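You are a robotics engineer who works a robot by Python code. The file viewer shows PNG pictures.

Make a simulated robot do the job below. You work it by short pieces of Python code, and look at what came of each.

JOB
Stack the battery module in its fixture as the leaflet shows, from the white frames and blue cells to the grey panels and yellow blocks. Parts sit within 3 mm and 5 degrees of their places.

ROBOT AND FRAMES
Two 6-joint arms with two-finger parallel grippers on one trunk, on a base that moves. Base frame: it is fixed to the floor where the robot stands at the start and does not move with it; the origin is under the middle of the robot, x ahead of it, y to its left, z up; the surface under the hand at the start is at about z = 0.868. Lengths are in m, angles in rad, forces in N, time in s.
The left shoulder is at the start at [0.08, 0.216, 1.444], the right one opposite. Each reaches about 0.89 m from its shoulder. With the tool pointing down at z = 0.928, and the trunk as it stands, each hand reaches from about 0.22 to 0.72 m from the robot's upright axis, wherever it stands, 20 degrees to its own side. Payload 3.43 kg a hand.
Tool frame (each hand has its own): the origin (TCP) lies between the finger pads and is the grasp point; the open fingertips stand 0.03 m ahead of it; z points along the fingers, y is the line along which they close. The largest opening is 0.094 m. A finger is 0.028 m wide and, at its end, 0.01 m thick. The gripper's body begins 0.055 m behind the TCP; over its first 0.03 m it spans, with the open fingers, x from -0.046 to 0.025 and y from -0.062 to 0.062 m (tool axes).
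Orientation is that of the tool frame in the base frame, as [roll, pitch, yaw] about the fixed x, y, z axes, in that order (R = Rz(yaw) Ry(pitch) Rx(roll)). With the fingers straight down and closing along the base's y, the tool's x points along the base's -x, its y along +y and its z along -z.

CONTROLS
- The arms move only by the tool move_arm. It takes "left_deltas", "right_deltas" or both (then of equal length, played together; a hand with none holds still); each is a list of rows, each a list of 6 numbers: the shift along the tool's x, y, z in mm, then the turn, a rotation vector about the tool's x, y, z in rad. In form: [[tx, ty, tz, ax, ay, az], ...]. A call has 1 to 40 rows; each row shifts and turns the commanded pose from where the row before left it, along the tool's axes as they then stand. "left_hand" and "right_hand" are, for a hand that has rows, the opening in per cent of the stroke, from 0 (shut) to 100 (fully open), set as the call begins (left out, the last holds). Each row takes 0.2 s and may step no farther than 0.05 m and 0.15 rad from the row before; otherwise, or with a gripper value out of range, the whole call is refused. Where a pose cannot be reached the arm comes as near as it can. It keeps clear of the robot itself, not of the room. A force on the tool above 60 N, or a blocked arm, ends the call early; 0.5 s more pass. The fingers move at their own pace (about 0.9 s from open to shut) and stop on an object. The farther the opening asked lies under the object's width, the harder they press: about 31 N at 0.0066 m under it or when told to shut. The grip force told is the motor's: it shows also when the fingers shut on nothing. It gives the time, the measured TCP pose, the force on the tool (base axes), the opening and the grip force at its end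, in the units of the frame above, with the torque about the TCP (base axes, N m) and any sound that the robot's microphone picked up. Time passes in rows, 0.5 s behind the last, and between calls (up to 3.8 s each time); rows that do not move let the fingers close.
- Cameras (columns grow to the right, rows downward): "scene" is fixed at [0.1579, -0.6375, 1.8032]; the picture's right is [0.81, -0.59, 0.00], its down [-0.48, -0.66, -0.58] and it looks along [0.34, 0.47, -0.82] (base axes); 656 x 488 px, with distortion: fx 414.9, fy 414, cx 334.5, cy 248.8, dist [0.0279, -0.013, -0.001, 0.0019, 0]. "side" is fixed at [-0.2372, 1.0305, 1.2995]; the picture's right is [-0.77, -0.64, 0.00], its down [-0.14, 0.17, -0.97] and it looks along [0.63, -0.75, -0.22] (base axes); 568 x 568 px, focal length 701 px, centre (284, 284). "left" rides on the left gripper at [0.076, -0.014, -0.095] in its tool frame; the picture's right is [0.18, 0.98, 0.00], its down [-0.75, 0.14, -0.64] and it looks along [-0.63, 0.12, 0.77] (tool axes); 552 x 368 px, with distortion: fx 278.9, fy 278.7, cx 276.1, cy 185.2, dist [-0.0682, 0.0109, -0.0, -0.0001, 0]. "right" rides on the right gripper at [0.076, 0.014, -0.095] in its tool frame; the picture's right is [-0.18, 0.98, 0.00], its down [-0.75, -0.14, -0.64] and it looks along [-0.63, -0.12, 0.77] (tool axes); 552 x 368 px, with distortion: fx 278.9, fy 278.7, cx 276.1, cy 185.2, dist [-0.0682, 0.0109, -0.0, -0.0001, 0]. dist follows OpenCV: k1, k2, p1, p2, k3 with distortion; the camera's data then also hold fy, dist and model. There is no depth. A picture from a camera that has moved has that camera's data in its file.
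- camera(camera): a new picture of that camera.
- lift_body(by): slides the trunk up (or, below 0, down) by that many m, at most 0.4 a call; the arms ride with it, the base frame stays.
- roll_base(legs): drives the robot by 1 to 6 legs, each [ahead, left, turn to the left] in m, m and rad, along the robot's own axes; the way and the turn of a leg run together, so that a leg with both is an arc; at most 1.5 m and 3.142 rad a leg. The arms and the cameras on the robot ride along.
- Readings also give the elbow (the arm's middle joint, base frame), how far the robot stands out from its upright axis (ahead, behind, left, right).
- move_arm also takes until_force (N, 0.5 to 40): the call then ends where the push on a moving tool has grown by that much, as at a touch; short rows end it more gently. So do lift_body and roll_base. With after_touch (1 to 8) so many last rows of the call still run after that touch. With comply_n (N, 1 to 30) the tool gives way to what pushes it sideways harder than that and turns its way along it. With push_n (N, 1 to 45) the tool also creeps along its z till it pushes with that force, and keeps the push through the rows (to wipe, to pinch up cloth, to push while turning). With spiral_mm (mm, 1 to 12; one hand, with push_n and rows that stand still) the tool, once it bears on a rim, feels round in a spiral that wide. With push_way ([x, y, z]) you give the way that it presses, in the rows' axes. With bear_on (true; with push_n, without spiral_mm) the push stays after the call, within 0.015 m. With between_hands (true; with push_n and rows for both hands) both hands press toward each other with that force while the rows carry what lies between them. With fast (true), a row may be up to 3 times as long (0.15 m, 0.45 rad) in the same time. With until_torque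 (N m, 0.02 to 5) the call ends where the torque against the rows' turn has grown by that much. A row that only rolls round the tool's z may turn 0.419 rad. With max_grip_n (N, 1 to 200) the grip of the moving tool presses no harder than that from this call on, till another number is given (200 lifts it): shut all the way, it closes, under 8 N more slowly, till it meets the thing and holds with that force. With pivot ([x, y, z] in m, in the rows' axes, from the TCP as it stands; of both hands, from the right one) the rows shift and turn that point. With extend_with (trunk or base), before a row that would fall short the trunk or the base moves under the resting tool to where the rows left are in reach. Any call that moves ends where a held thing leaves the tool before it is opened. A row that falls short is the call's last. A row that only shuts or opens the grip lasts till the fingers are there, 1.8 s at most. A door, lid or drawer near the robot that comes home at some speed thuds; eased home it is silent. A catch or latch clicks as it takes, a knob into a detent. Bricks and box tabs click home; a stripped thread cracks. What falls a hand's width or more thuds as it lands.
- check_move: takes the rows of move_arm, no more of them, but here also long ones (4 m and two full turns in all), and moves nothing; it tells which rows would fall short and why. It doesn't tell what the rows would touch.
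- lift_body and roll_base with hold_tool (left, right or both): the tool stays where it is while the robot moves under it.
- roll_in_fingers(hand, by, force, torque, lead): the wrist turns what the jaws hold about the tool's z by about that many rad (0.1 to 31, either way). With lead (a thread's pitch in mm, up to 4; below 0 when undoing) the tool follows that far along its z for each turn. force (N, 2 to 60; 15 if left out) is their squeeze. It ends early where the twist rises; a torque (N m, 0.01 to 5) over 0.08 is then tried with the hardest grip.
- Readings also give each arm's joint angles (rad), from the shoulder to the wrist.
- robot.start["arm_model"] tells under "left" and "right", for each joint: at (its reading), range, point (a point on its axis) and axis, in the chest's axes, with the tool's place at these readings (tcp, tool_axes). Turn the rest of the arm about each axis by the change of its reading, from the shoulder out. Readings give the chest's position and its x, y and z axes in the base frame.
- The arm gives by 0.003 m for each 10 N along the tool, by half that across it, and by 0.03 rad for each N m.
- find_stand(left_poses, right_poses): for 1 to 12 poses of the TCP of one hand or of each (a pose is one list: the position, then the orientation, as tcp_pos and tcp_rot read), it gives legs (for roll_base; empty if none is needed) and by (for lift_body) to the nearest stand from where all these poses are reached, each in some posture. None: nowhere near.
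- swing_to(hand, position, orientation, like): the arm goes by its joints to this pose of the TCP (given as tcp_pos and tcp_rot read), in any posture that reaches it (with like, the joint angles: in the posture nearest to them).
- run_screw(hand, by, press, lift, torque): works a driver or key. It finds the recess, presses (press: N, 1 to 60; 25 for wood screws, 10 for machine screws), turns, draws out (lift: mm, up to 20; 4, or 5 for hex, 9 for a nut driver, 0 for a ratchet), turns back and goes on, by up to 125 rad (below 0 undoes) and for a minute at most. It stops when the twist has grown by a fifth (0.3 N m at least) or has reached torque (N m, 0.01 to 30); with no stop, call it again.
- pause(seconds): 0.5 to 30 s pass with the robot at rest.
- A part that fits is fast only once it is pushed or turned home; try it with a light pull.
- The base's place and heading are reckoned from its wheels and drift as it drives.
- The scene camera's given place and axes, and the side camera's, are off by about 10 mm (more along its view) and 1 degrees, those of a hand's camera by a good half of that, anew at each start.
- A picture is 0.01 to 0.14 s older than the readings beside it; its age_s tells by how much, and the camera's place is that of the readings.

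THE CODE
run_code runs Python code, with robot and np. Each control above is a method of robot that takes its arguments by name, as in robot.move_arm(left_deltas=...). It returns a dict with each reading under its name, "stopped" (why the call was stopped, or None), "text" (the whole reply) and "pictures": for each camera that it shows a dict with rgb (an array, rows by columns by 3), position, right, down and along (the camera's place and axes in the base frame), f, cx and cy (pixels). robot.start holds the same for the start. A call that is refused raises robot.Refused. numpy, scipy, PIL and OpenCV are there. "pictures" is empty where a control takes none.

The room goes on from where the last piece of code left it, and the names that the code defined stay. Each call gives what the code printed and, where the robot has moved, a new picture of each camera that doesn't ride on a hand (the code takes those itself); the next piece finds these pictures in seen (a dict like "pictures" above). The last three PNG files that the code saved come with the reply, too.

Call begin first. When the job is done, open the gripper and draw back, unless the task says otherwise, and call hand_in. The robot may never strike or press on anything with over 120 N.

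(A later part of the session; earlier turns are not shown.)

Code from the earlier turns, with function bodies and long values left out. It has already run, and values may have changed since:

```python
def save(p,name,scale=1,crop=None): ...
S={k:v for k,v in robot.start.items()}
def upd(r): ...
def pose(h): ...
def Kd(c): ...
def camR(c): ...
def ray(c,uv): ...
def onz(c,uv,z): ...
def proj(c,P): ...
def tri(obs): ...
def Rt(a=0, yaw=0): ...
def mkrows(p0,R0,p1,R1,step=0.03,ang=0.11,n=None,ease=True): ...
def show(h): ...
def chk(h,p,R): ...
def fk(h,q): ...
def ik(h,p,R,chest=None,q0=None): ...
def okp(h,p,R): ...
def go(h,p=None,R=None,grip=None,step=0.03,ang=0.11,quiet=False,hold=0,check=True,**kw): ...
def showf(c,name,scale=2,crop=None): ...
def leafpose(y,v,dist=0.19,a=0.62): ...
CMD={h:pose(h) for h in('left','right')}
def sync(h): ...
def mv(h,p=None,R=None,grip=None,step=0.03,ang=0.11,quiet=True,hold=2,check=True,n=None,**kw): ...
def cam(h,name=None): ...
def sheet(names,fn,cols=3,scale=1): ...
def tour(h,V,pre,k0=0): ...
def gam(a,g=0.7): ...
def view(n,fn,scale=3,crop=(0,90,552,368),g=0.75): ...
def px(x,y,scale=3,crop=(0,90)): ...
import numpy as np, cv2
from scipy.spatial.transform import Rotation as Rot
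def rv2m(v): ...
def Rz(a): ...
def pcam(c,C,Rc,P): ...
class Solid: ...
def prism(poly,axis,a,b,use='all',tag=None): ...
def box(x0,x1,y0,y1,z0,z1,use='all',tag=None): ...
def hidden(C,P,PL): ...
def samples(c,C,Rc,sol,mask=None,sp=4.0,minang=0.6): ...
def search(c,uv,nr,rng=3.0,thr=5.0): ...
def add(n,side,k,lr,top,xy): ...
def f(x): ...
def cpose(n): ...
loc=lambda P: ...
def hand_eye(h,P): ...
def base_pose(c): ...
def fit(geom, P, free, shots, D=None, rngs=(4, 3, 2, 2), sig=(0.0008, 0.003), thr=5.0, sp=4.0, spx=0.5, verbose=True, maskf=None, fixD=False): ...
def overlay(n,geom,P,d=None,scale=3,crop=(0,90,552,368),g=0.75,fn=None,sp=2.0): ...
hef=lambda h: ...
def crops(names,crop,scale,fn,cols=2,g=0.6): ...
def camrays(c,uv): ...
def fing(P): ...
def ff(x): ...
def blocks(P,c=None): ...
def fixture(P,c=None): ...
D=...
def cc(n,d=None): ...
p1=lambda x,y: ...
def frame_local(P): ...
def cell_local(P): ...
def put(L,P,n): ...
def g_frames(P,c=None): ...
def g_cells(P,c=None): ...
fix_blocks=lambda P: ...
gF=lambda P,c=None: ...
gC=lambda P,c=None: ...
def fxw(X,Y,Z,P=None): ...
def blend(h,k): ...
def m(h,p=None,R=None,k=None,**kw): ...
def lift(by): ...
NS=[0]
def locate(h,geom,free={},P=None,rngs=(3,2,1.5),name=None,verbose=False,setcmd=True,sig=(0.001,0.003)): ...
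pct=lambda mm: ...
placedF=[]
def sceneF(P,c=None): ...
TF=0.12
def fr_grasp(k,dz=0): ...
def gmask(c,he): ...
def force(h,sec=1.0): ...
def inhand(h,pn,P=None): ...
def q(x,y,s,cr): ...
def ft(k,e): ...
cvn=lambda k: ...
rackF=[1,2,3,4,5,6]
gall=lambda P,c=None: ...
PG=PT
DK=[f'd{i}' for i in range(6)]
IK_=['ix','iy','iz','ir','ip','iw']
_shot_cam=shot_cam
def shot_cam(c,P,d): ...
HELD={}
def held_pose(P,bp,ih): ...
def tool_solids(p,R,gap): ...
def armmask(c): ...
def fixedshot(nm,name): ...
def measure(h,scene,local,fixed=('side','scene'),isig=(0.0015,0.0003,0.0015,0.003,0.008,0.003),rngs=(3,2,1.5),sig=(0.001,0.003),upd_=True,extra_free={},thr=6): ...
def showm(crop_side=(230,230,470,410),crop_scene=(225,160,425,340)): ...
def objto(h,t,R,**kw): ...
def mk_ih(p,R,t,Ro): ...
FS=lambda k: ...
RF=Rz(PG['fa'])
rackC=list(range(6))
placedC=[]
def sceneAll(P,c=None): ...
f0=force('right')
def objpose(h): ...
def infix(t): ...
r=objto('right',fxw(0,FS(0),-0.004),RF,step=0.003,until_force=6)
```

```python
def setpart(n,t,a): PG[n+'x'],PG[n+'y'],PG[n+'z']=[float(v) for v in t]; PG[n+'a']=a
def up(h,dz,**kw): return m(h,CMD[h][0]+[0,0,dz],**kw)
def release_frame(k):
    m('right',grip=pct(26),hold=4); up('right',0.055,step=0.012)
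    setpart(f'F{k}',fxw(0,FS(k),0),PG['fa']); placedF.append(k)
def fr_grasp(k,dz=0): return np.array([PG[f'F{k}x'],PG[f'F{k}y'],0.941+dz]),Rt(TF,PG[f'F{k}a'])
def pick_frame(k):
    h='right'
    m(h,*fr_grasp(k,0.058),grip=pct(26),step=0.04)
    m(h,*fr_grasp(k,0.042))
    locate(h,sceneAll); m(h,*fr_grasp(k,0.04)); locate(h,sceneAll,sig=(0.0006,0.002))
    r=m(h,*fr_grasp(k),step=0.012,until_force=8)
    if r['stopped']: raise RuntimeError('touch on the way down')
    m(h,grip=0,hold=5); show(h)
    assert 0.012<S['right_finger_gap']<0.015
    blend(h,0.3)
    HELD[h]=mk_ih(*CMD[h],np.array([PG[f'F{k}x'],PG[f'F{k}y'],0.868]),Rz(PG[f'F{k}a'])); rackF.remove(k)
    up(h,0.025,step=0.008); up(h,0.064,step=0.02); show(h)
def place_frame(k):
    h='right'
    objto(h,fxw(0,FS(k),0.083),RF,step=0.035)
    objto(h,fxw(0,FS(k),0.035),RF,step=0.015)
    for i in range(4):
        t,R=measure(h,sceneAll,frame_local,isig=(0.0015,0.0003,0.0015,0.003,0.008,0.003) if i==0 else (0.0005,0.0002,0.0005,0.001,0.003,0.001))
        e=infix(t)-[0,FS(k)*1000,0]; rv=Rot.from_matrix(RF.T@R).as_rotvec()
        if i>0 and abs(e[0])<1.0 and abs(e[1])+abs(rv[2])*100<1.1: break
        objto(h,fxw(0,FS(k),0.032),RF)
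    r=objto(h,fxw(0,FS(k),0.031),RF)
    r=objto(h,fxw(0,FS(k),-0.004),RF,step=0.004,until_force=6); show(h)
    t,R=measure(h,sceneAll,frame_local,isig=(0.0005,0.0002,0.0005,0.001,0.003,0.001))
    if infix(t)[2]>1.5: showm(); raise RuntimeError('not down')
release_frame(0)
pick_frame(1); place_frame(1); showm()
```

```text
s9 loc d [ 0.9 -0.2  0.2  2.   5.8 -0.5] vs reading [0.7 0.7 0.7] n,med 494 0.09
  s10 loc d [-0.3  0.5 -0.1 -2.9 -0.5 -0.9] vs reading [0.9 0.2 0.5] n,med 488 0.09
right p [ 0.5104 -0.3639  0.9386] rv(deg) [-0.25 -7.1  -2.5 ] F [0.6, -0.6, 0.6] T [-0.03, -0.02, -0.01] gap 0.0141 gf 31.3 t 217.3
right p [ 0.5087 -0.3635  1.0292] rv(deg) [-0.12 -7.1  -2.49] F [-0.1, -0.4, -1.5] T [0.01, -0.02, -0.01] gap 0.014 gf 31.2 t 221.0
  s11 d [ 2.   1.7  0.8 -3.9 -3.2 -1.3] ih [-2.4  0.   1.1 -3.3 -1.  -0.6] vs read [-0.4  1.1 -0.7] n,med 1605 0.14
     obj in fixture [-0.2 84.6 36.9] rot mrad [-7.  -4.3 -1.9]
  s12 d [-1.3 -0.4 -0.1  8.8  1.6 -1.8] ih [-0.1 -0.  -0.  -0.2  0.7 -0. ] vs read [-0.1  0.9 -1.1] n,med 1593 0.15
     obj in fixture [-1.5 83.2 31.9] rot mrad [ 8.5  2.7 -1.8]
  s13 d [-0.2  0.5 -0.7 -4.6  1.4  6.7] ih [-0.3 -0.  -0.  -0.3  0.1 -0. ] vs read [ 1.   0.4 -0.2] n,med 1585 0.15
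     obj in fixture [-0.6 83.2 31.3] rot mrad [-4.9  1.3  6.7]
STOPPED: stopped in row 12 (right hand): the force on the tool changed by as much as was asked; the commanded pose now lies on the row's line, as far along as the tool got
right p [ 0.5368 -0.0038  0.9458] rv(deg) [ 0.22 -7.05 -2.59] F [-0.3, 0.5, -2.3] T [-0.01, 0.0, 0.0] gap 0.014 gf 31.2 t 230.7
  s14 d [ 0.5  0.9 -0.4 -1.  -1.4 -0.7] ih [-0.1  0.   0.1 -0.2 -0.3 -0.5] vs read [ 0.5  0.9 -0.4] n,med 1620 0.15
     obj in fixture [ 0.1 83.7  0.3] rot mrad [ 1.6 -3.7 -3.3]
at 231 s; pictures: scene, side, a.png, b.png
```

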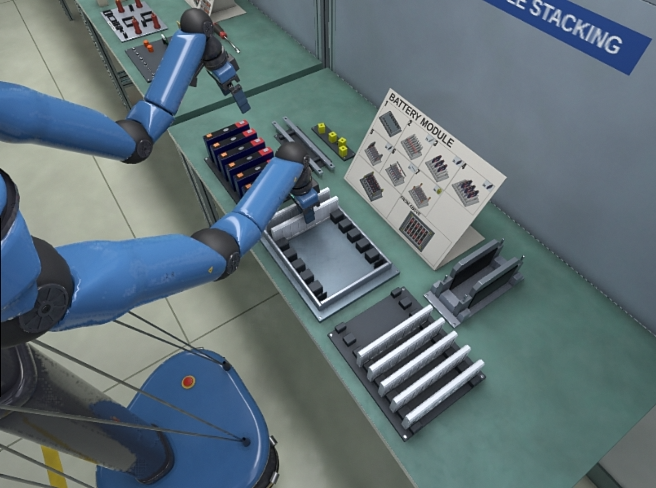

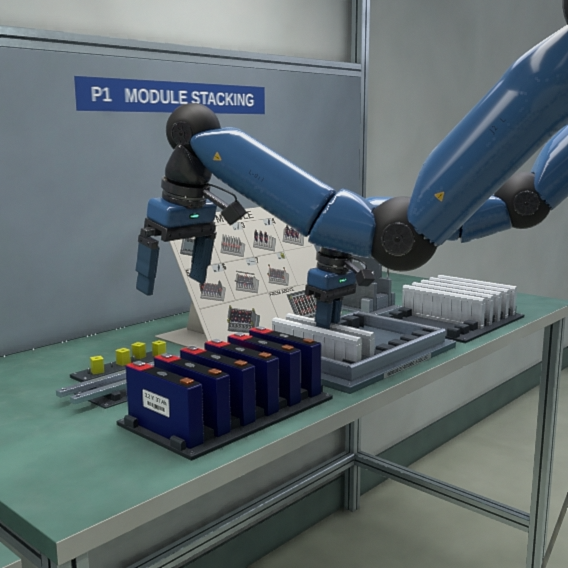

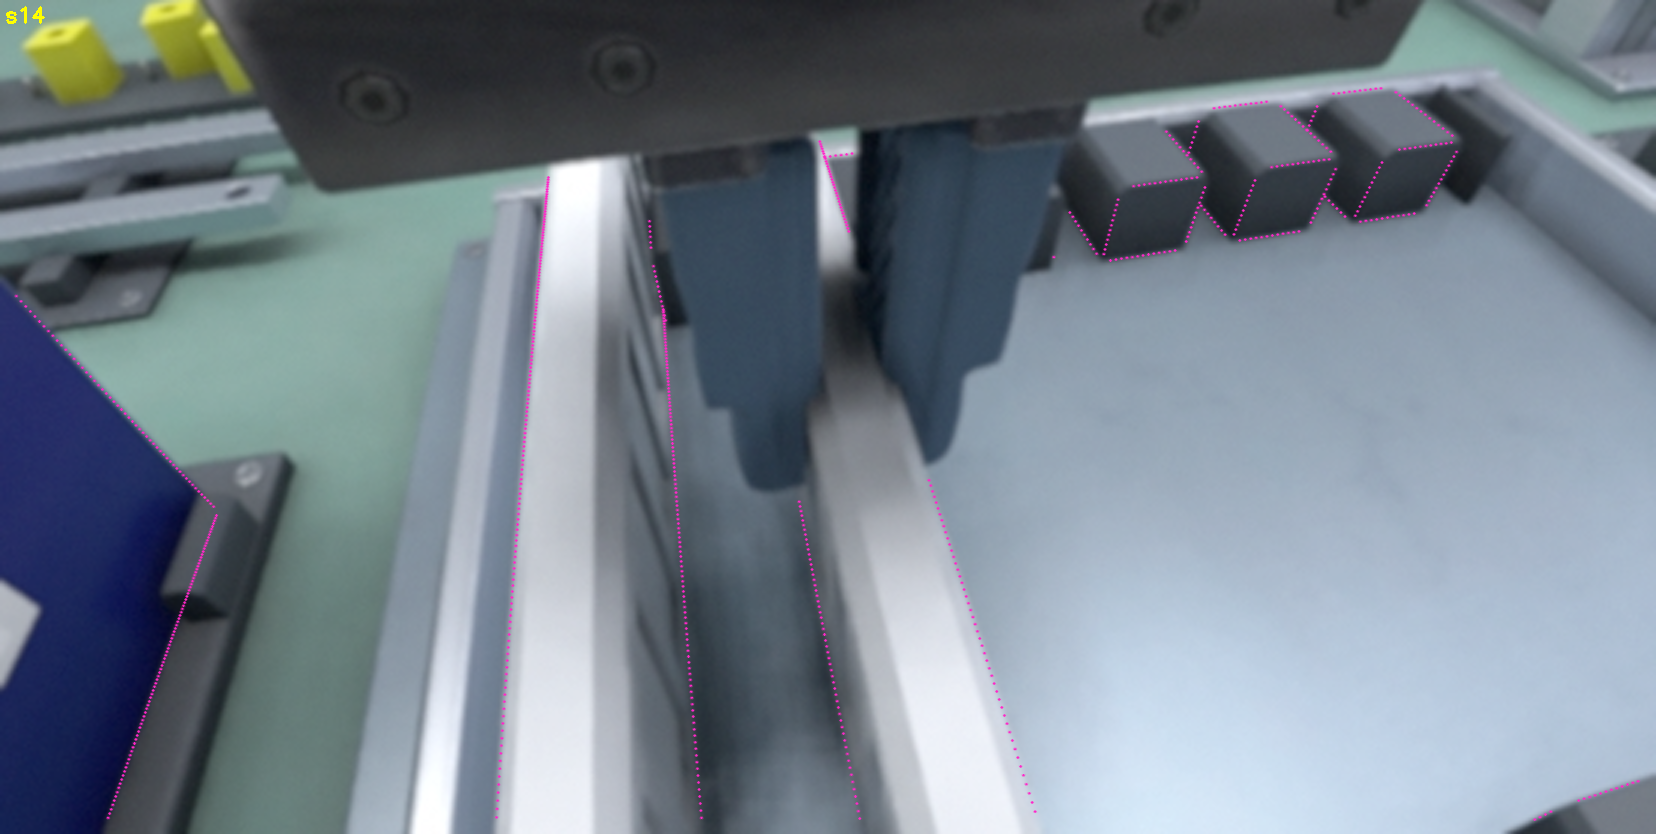

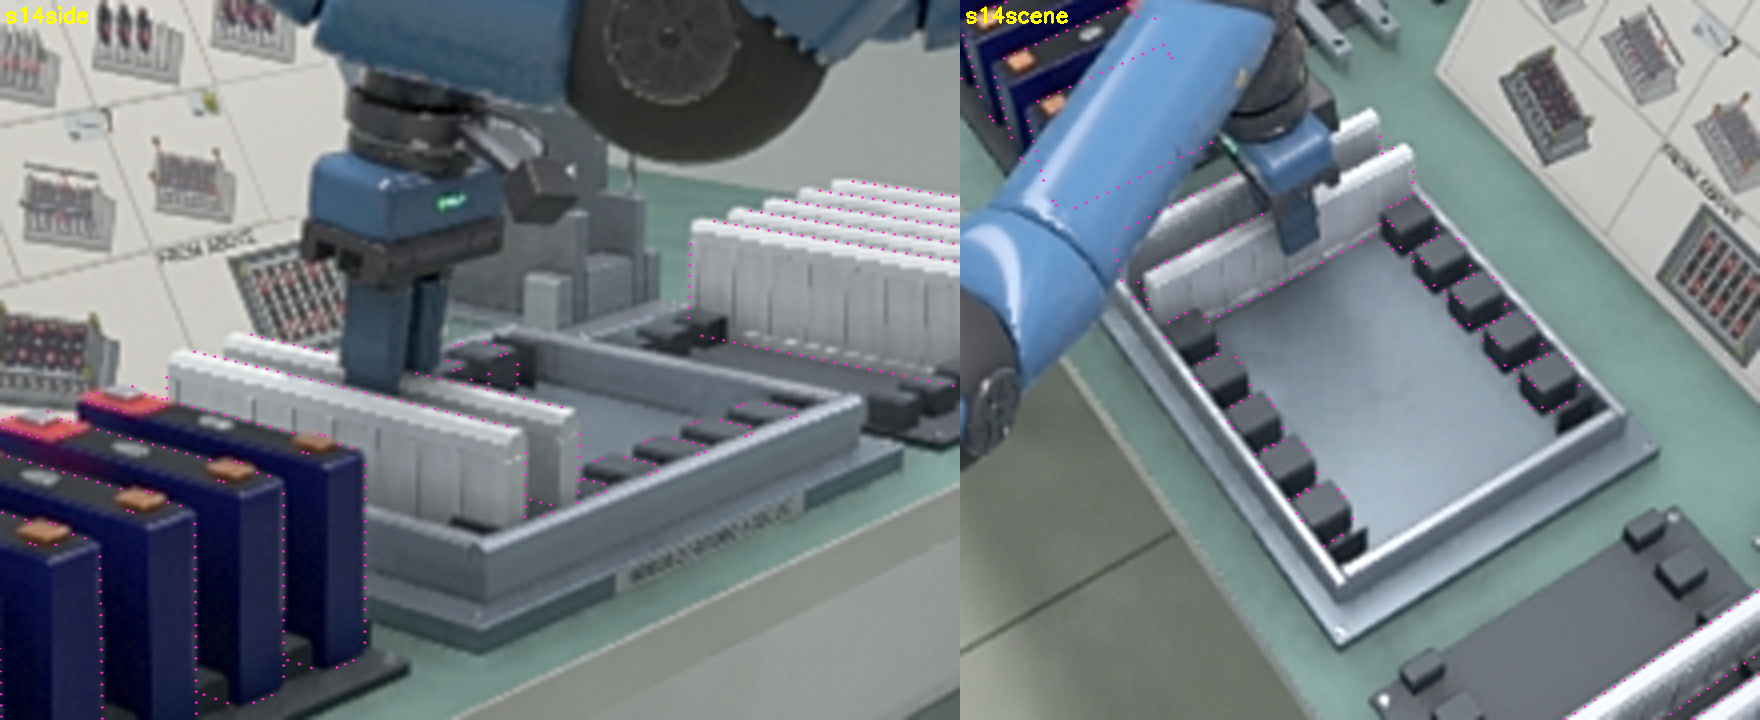

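```python
release_frame(1)
pick_frame(2); place_frame(2); release_frame(2)
pick_frame(3); place_frame(3); showm()
```

```text
s15 loc d [-0.3 -0.1 -1.1  3.   3.1  0.3] vs reading [ 1.2  0.1 -0.6] n,med 411 0.08
  s16 loc d [-0.   0.1  0.7 -2.2 -3.5 -0.2] vs reading [ 1.4  0.2 -0.7] n,med 408 0.09
right p [ 0.5066 -0.4064  0.9411] rv(deg) [ 0.05 -6.88 -2.6 ] F [0.5, -0.2, 0.4] T [0.0, 0.01, 0.01] gap 0.0134 gf 31.4 t 242.6
right p [ 0.5068 -0.4067  1.0323] rv(deg) [ 0.05 -6.88 -2.6 ] F [0.8, 0.3, -1.3] T [0.03, 0.03, 0.03] gap 0.0134 gf 31.0 t 246.0
  s17 d [ 1.  -1.4  0.8  7.5  4.4  0.7] ih [ 0.3 -0.1 -0.7  0.5 -6.1 -1.2] vs read [ 1.3 -1.9  1.3] n,med 1651 0.19
     obj in fixture [ 1.  40.7 35.1] rot mrad [ 7.9 -1.4 -0.5]
  s18 d [-0.4  0.5  0.8 -2.9 -0.8 -0.9] ih [-0.  -0.  -0.2  0.1 -1.2 -0. ] vs read [-0.2 -0.3  1.3] n,med 1642 0.19
     obj in fixture [-0.4 41.8 32.7] rot mrad [-2.8 -2.1 -0.9]
STOPPED: stopped in row 12 (right hand): the force on the tool changed by as much as was asked; the commanded pose now lies on the row's line, as far along as the tool got
right p [ 0.5321 -0.0433  0.947 ] rv(deg) [-0.52 -6.75 -2.52] F [0.8, -0.7, -1.2] T [-0.04, -0.07, 0.0] gap 0.0134 gf 31.4 t 255.2
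  s19 d [ 0.4 -1.7  1.  11.   2.9  0.8] ih [-0.  -0.1 -0.   0.   0.4  0.1] vs read [ 0.4 -1.7  1. ] n,med 1583 0.18
     obj in fixture [ 0.2 41.1  0.1] rot mrad [ 5.  -1.5 -1.4]
  s20 loc d [ 0.1  0.2  2.7 -7.7 -0.6 -1.6] vs reading [ 1.   0.9 -0.1] n,med 313 0.11
  s21 loc d [-0.3 -0.1  0.3 -2.2  4.  -0.4] vs reading [1.3 0.4 0.4] n,med 319 0.12
right p [ 0.5035 -0.4444  0.9388] rv(deg) [-0.06 -7.11 -2.49] F [-1.2, 0.2, -0.2] T [-0.01, 0.02, 0.01] gap 0.0136 gf 31.3 t 267.4
right p [ 0.5046 -0.4446  1.0288] rv(deg) [-0.06 -7.11 -2.49] F [-0.9, 0.7, -2.6] T [0.02, 0.01, 0.02] gap 0.0136 gf 31.3 t 270.8
  s22 d [ 1.4 -1.4  0.1  5.6 -0.1 -0.2] ih [ 0.2  0.1 -0.4 -0.4 -2.1 -0.2] vs read [ 1.  -0.3 -0.2] n,med 1660 0.18
     obj in fixture [ 1.7 -0.9 34.7] rot mrad [ 5.1 -1.9 -0.4]
  s23 d [-0.9 -0.1 -0.1  4.6 -2.4 -0.7] ih [0.3 0.  0.  0.  0.5 0.2] vs read [ 0.1 -0.4  0.9] n,med 1641 0.19
     obj in fixture [-0.5  0.2 31.9] rot mrad [ 4.7 -1.7 -0.5]
STOPPED: stopped in row 12 (right hand): the force on the tool changed by as much as was asked; the commanded pose now lies on the row's line, as far along as the tool got
right p [ 0.5297 -0.0853  0.9469] rv(deg) [-0.59 -7.09 -2.58] F [0.6, -0.3, -1.4] T [-0.04, -0.07, 0.03] gap 0.0136 gf 31.6 t 279.9
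  s24 d [ 0.6 -0.3 -0.7  5.4 -5.  -1.6] ih [-0.2  0.1  0.6 -0.1  0.8 -0.6] vs read [ 0.6 -0.3 -0.7] n,med 1552 0.19
     obj in fixture [1.2 0.3 0.1] rot mrad [-2.4 -8.2 -4.4]
at 280 s; pictures: scene, side, a.png, b.png
```

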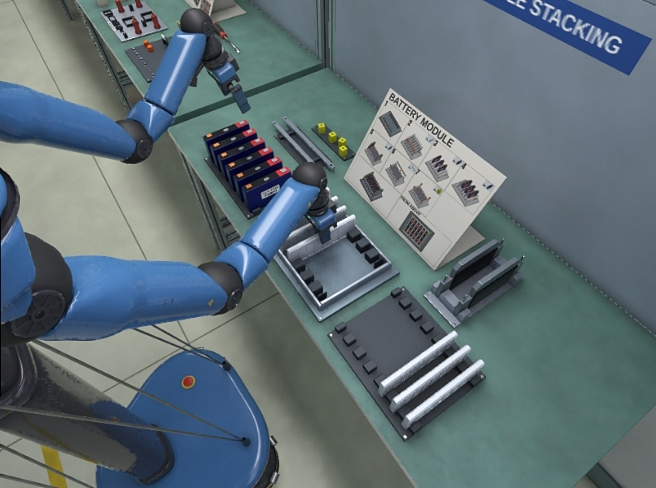

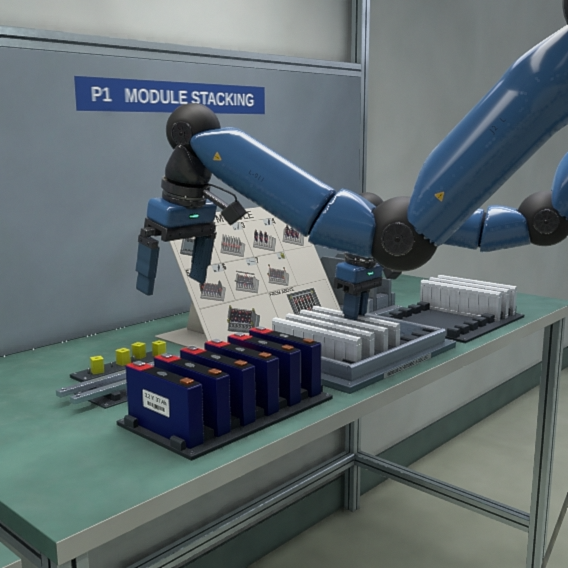

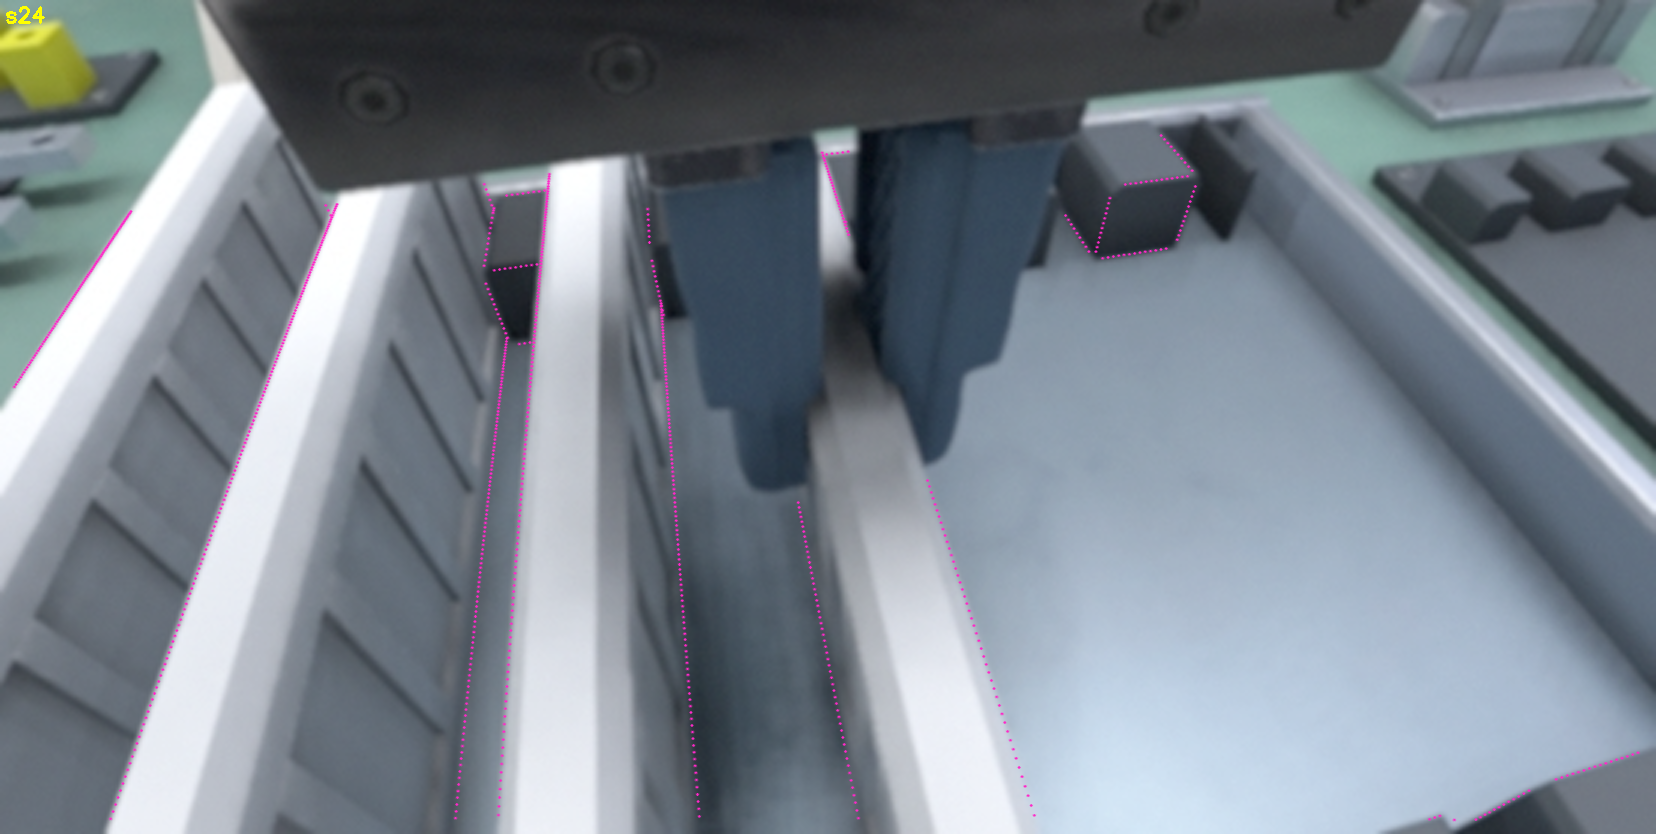

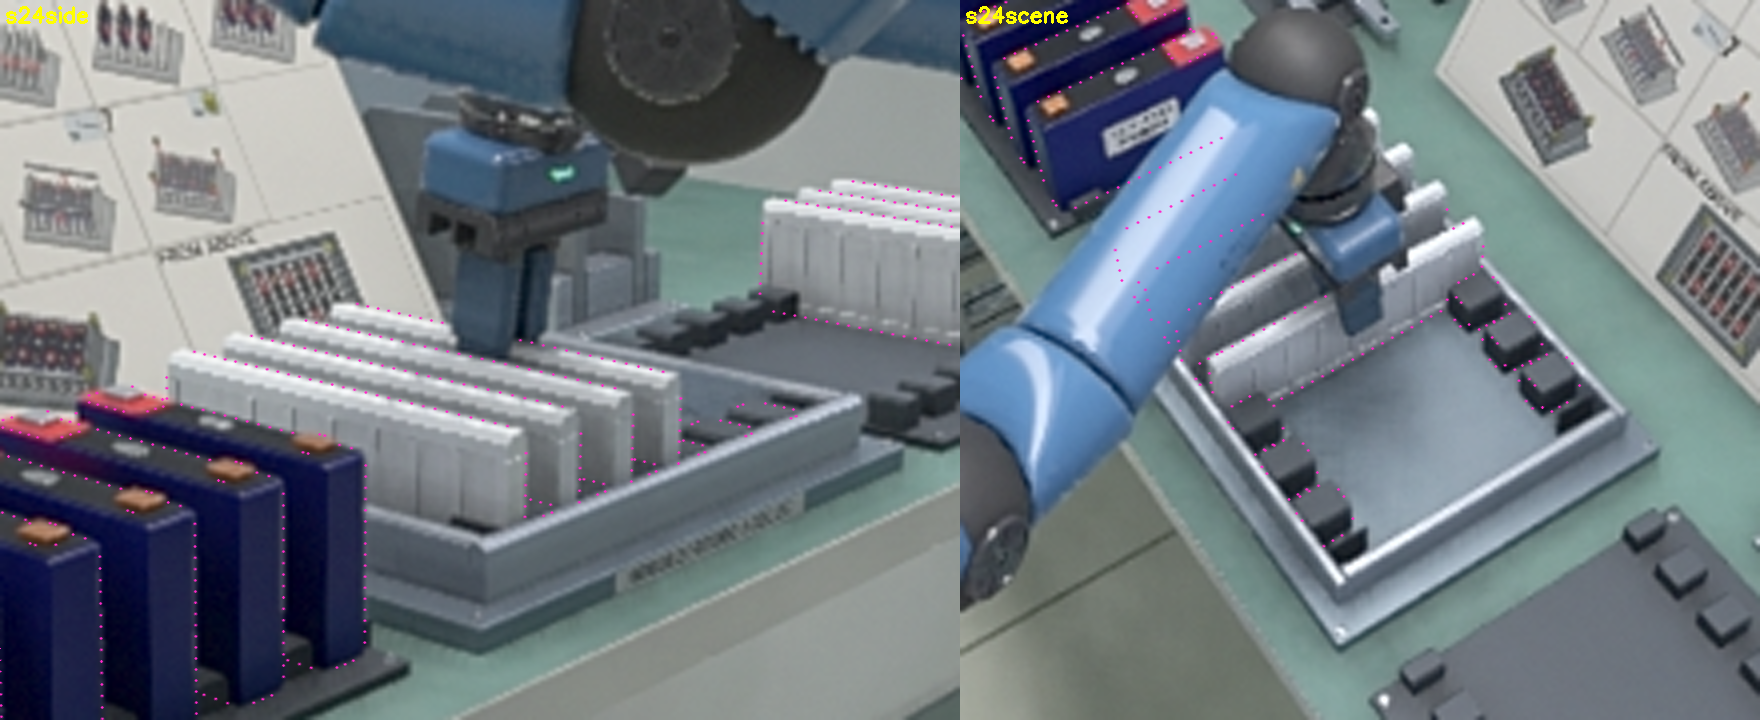

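```python
release_frame(3)
pick_frame(4); place_frame(4); release_frame(4)
pick_frame(5); place_frame(5); release_frame(5)
pick_frame(6); place_frame(6); showm()
```

```text
s25 loc d [ 1.   0.7  0.3 -4.9 -0.4 -0.3] vs reading [1.5 0.  0.5] n,med 248 0.09
  s26 loc d [-0.4 -0.2  1.5 -1.7  3.8  0.8] vs reading [-0.3  0.6  0.8] n,med 243 0.11
right p [ 0.5049 -0.4859  0.9407] rv(deg) [-0.05 -6.99 -2.37] F [0.7, -0.2, 1.0] T [0.01, 0.03, -0.02] gap 0.0138 gf 31.2 t 292.1
right p [ 0.5035 -0.4857  1.0311] rv(deg) [ 0.   -6.99 -2.37] F [-0.6, -0.6, -3.0] T [0.02, 0.0, 0.0] gap 0.0138 gf 30.3 t 295.6
  s27 d [-0.3 -1.3 -1.7  7.9 -6.5 -2.7] ih [-0.8  0.3  2.  -2.3  2.6 -1. ] vs read [ 0.2 -1.  -1.2] n,med 1620 0.18
     obj in fixture [ -0.6 -42.   35.3] rot mrad [ 5.9 -3.6 -3.6]
  s28 d [-0.6  1.  -0.3  1.   0.7 -4.6] ih [-0.3  0.1  0.3 -0.3  0.  -0.1] vs read [-0.9 -0.6 -2.2] n,med 1609 0.17
     obj in fixture [ -1.  -40.4  32. ] rot mrad [ 0.6  0.8 -4.7]
  s29 d [ 0.6  0.5 -0.   1.5  0.6 -5. ] ih [-0.   0.   0.1 -0.2  0.1 -0.1] vs read [-0.6 -1.5 -1.4] n,med 1630 0.17
     obj in fixture [  0.6 -40.9  32.1] rot mrad [ 1.3  0.7 -5.1]
  s30 d [-0.8 -0.5  0.   1.9 -0.3  3.2] ih [-0.   0.   0.1 -0.2  0.3  0. ] vs read [-1.2  0.2 -2. ] n,med 1602 0.17
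     obj in fixture [ -0.8 -41.9  32.1] rot mrad [1.7 0.2 3.2]
STOPPED: stopped in row 11 (right hand): the force on the tool changed by as much as was asked; the commanded pose now lies on the row's line, as far along as the tool got
right p [ 0.5309 -0.1289  0.9462] rv(deg) [-0.18 -7.05 -2.44] F [0.1, 0.7, -1.1] T [0.09, -0.02, -0.12] gap 0.0138 gf 31.3 t 306.2
  s31 d [ 0.2  0.4  0.3 -2.4  3.  -0.9] ih [ 0.1 -0.2 -0.9  0.3 -2.8 -1.1] vs read [0.2 0.4 0.3] n,med 1437 0.16
     obj in fixture [  0.8 -42.5   1.3] rot mrad [-5.8  0.7 -2.5]
  s32 loc d [ 1.4 -0.6 -0.1 -2.9 -0.6  1. ] vs reading [-0.2  0.1 -1.1] n,med 177 0.13
  s33 loc d [ 0.5  0.4  0.4 -2.3  0.   0.7] vs reading [ 1.4 -1.1 -1. ] n,med 176 0.14
right p [ 0.499  -0.5252  0.9423] rv(deg) [ 0.11 -7.4  -2.42] F [0.0, -0.9, 0.0] T [-0.02, 0.04, -0.01] gap 0.0136 gf 31.4 t 318.2
right p [ 0.5015 -0.5286  1.0319] rv(deg) [ 0.11 -7.4  -2.42] F [0.0, 0.6, -1.4] T [-0.03, 0.0, 0.0] gap 0.0136 gf 31.0 t 321.6
  s34 d [ 2.5  0.7 -1.   3.8 -1.5 -3.5] ih [-0.7  0.2  0.6 -3.3  2.7 -1.6] vs read [-0.  -0.2 -0.6] n,med 1568 0.17
     obj in fixture [  1.9 -81.7  34.6] rot mrad [ 0.5  1.4 -5.1]
  s35 d [ 0.5  0.2  0.6  1.5  1.5 -4.9] ih [-0.1  0.   0.2 -0.2  0.4  0. ] vs read [ 0.4  0.1 -1.9] n,med 1563 0.18
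     obj in fixture [  0.2 -82.7  32.8] rot mrad [ 1.2  1.9 -4.9]
STOPPED: stopped in row 11 (right hand): the force on the tool changed by as much as was asked; the commanded pose now lies on the row's line, as far along as the tool got
right p [ 0.5264 -0.1705  0.9482] rv(deg) [ 0.28 -7.4  -2.35] F [0.7, 2.2, -1.3] T [0.13, -0.02, -0.04] gap 0.0136 gf 31.0 t 330.6
  s36 d [ 0.4  1.1 -1.1 -0.8 -2.1 -5.4] ih [-0.2 -0.   0.1 -0.  -0.9 -1.2] vs read [ 0.4  1.1 -1.1] n,med 1379 0.17
     obj in fixture [  0.2 -82.8   0.6] rot mrad [ 3.2 -6.2 -5.6]
  s37 loc d [ 1.5 -1.5  1.3 -5.5 -1.5  4.3] vs reading [-2.  -0.6 -0.6] n,med 104 0.1
  s38 loc d [0.2 0.6 0.3 1.  0.2 3.3] vs reading [-1.6 -0.6 -1.1] n,med 111 0.11
right p [ 0.4993 -0.5644  0.9406] rv(deg) [-0.06 -6.65 -2.6 ] F [-0.3, 0.2, 1.4] T [0.07, 0.17, -0.01] gap 0.0134 gf 31.1 t 342.5
right p [ 0.5002 -0.5641  1.0306] rv(deg) [-0.06 -6.65 -2.6 ] F [-0.8, -0.4, -1.7] T [0.02, 0.02, -0.01] gap 0.0134 gf 31.0 t 345.9
  s39 d [-0.9  0.  -0.2 -2.4  1.6 -7.3] ih [-1.  -0.1  1.1 -1.3 -1.9  4.7] vs read [ 1.1  0.1 -1. ] n,med 1474 0.17
     obj in fixture [  -2.  -124.9   36. ] rot mrad [-3.8 -0.4 -2.6]
  s40 d [-0.6 -0.5  1.  -3.5 -1.3  5.6] ih [ 0.  -0.   0.  -0.2  0.1  0.2] vs read [ 0.3 -0.  -1. ] n,med 1476 0.18
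     obj in fixture [  -0.4 -125.3   33.1] rot mrad [-3.6 -1.4  5.8]
  s41 d [ 0.8 -0.   0.2  3.5 -3.6 -2.1] ih [ 0.1 -0.5  0.4  0.7  2.3  1.5] vs read [ 1.  -0.2 -1.3] n,med 1479 0.17
     obj in fixture [   1.2 -124.7   32.6] rot mrad [ 4.3 -1.1 -0.6]
  s42 d [ 0.4  0.6 -1.3 -2.5  3.4 -1.8] ih [ 0.2 -0.3  0.5  0.7  1.1  0.5] vs read [-0.3  0.5 -0.8] n,med 1477 0.17
     obj in fixture [   0.3 -124.4   31.2] rot mrad [-1.9  4.4 -1.3]
STOPPED: stopped in row 11 (right hand): the force on the tool changed by as much as was asked; the commanded pose now lies on the row's line, as far along as the tool got
right p [ 0.5249 -0.2099  0.946 ] rv(deg) [-0.18 -6.64 -2.55] F [0.1, -2.7, -1.6] T [-0.09, 0.01, 0.0] gap 0.0134 gf 31.2 t 356.5
  s43 d [ 0.8  0.1  1.4 -6.3  5.7 -2.2] ih [-0.1  0.5 -1.2 -0.6  0.5  0.6] vs read [0.8 0.1 1.4] n,med 1319 0.2
     obj in fixture [  -0.6 -125.     1.4] rot mrad [-7.7 10.4  3.9]
at 356 s; pictures: scene, side, a.png, b.png
```

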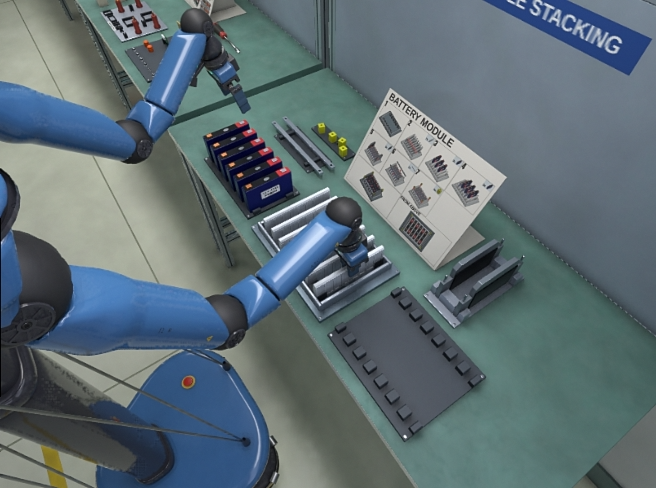

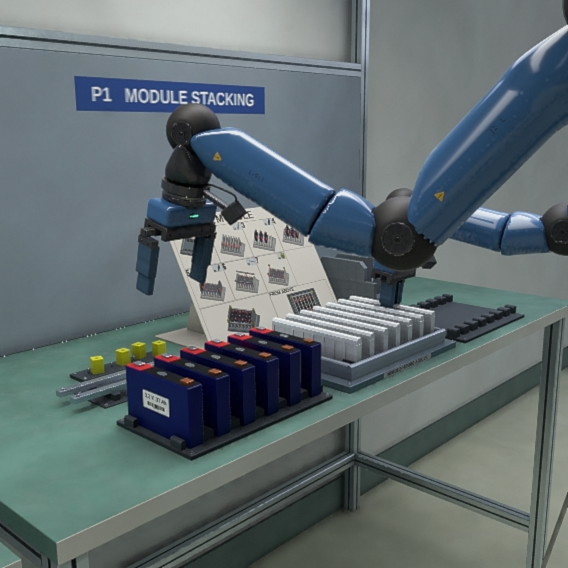

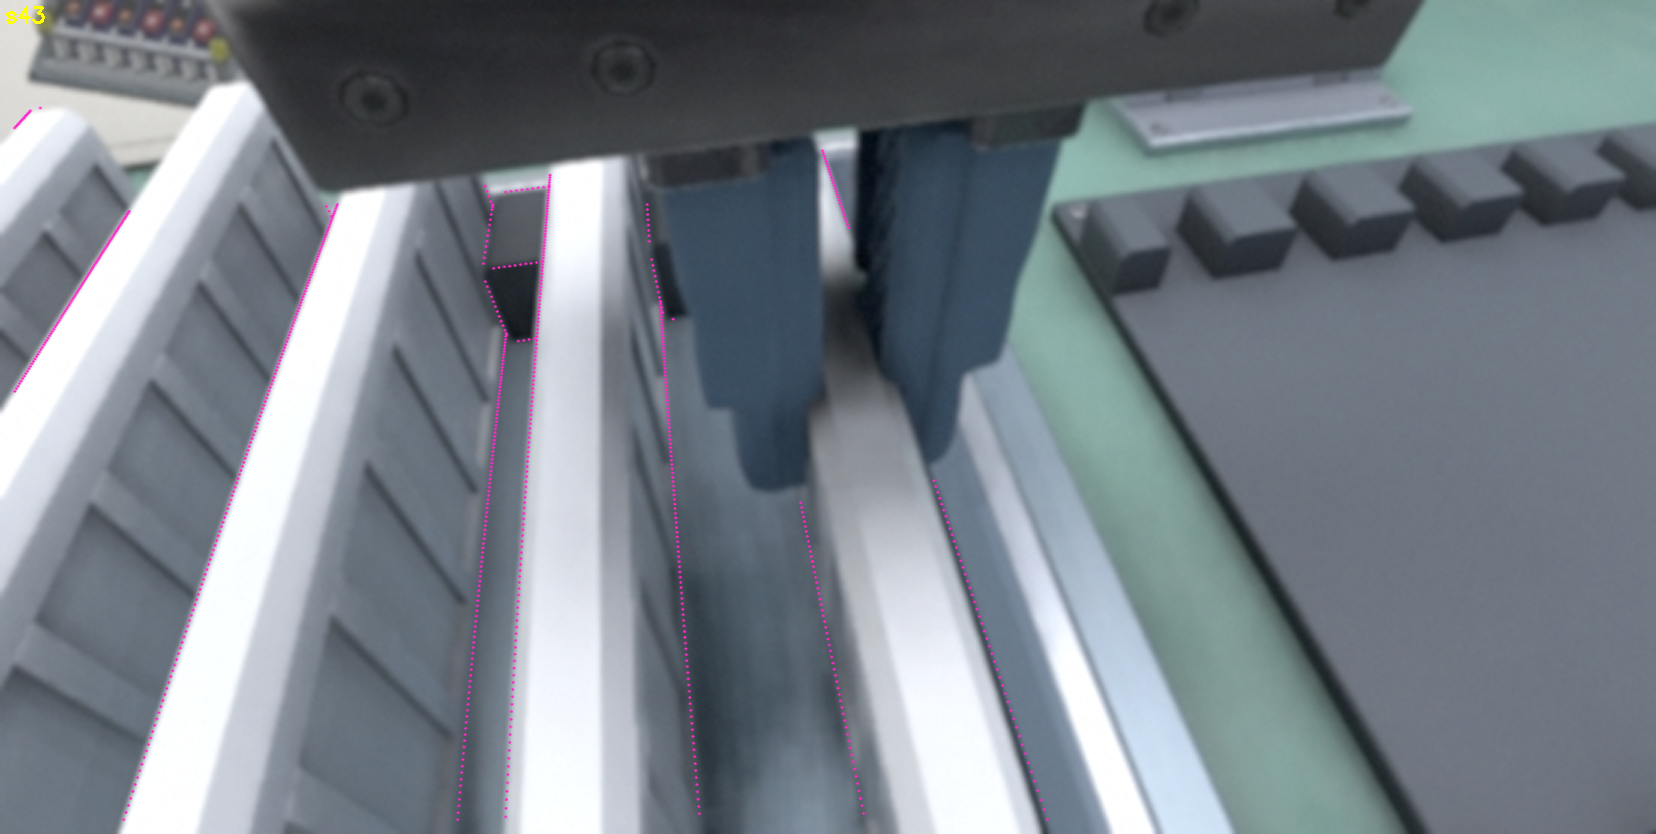

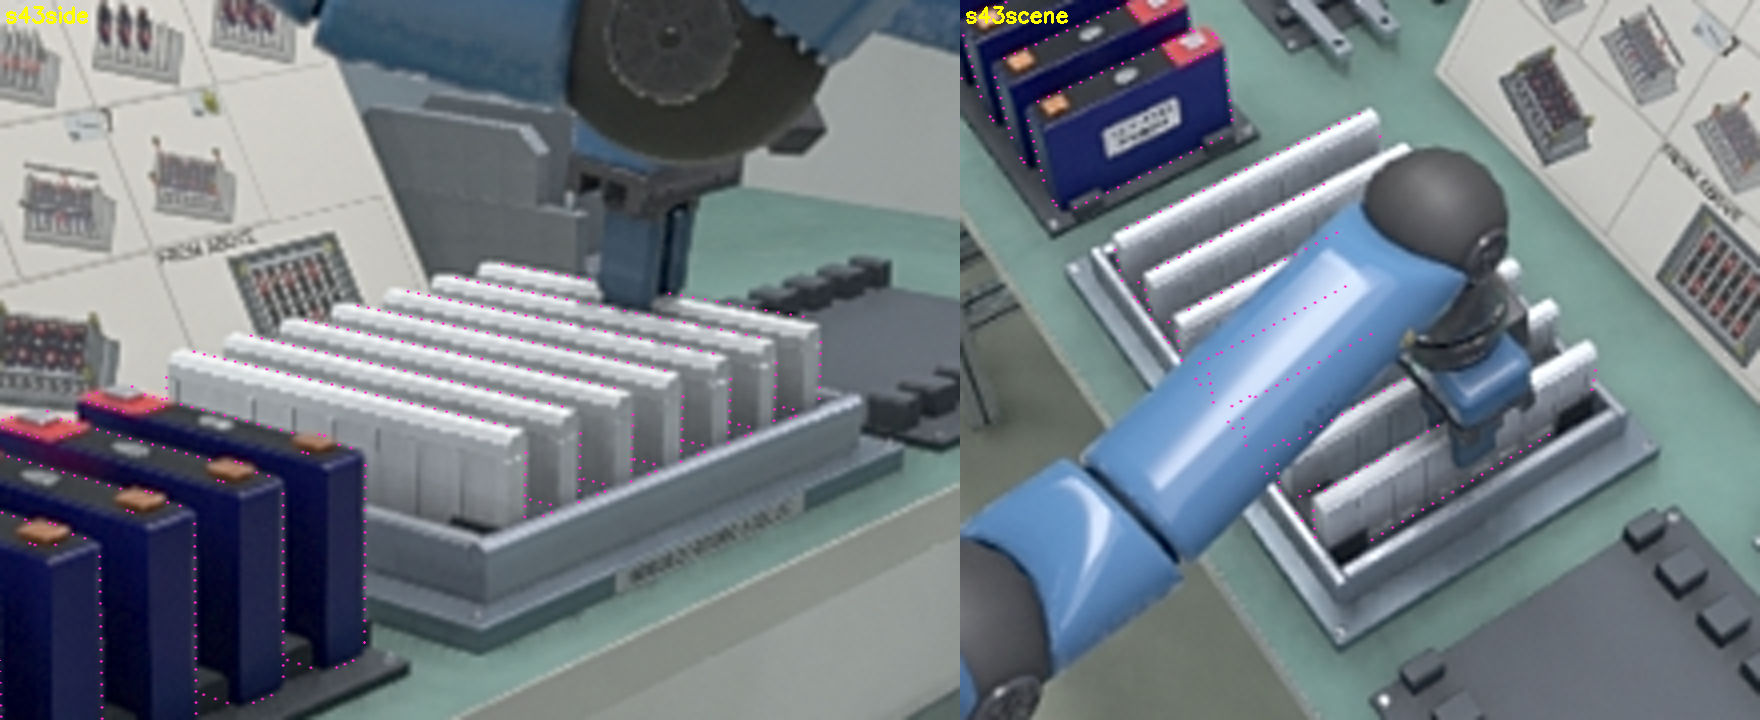

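```python
release_frame(6)
m('right',(0.53,-0.30,1.05),Rt(0.2,0)); m('right',(0.53,-0.52,1.08),Rt(0.2,0))
lift(0.055)
m('left',(0.52,0.1,1.09),Rt(0.05,0))
ns=[]
for p,a,yw in[((0.50,0.0,1.07),0,0),((0.47,-0.08,1.05),0,0),((0.50,-0.16,1.06),0,0),((0.58,-0.08,1.06),0.15,0)]:
    m('left',p,Rt(a,yw)); NS[0]+=1; n=f's{NS[0]}'; c=cam('left',n); ns.append(n)
m('left',(0.52,0.1,1.09),Rt(0.05,0)); m('left',(0.51,0.2,1.06),Rt(0,0))
fixedshot('side','sdA'); fixedshot('scene','scA')
fr3={**{f'F{k}x':0.002 for k in range(7)},**{f'F{k}y':0.001 for k in range(7)},**{f'F{k}z':0.001 for k in range(7)},**{f'F{k}a':0.005 for k in range(7)},**{f'F{k}r':0.01 for k in range(7)},**{f'F{k}p':0.005 for k in range(7)},'Ft':0.001,'Fl':0.001}
for k in range(7): PG[f'F{k}r']=0.;PG[f'F{k}p']=0.
PT,DD=fit(sceneAll,PG,fr3,ns+['sdA','scA'],rngs=(3,2,1.5),maskf=lambda c,m_:c.get('mask',m_),verbose=False); D.update(DD)
for k in range(7): print(k,infix(np.array([PT[f'F{k}{a}'] for a in 'xyz']))-[0,FS(k)*1000,0],np.round(np.array([PT[f'F{k}r'],PT[f'F{k}p'],PT[f'F{k}a']-PT['fa']])*1000,1))
print(PT['Ft'],PT['Fl'])
overlay(ns[1],sceneAll,PT,D[ns[1]],fn='a.png'); overlay(ns[3],sceneAll,PT,D[ns[3]],fn='b.png')
```

```text
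trunk [-0.837, 0.003] None
0 [-0.5    -0.3518  0.1   ] [ 0.5 -0.5 -1. ]
1 [0.7    2.0655 0.1   ] [22.9 -2.4 -1.6]
2 [-0.5     0.4827  0.3   ] [ 1.2 -2.4 -1.2]
3 [0.3 1.7 0.4] [21.7 -1.  -1. ]
4 [ 0.5    -0.1827  0.5   ] [ 1.5 -1.2 -1.7]
5 [0.4    0.2345 0.4   ] [ 4.8 -0.7 -1.4]
6 [-0.4     0.9518  0.2   ] [ 5.7 -0.3 -1.8]
0.014219891480032144 0.207241822368365
at 381 s; pictures: scene, side, a.png, b.png
```

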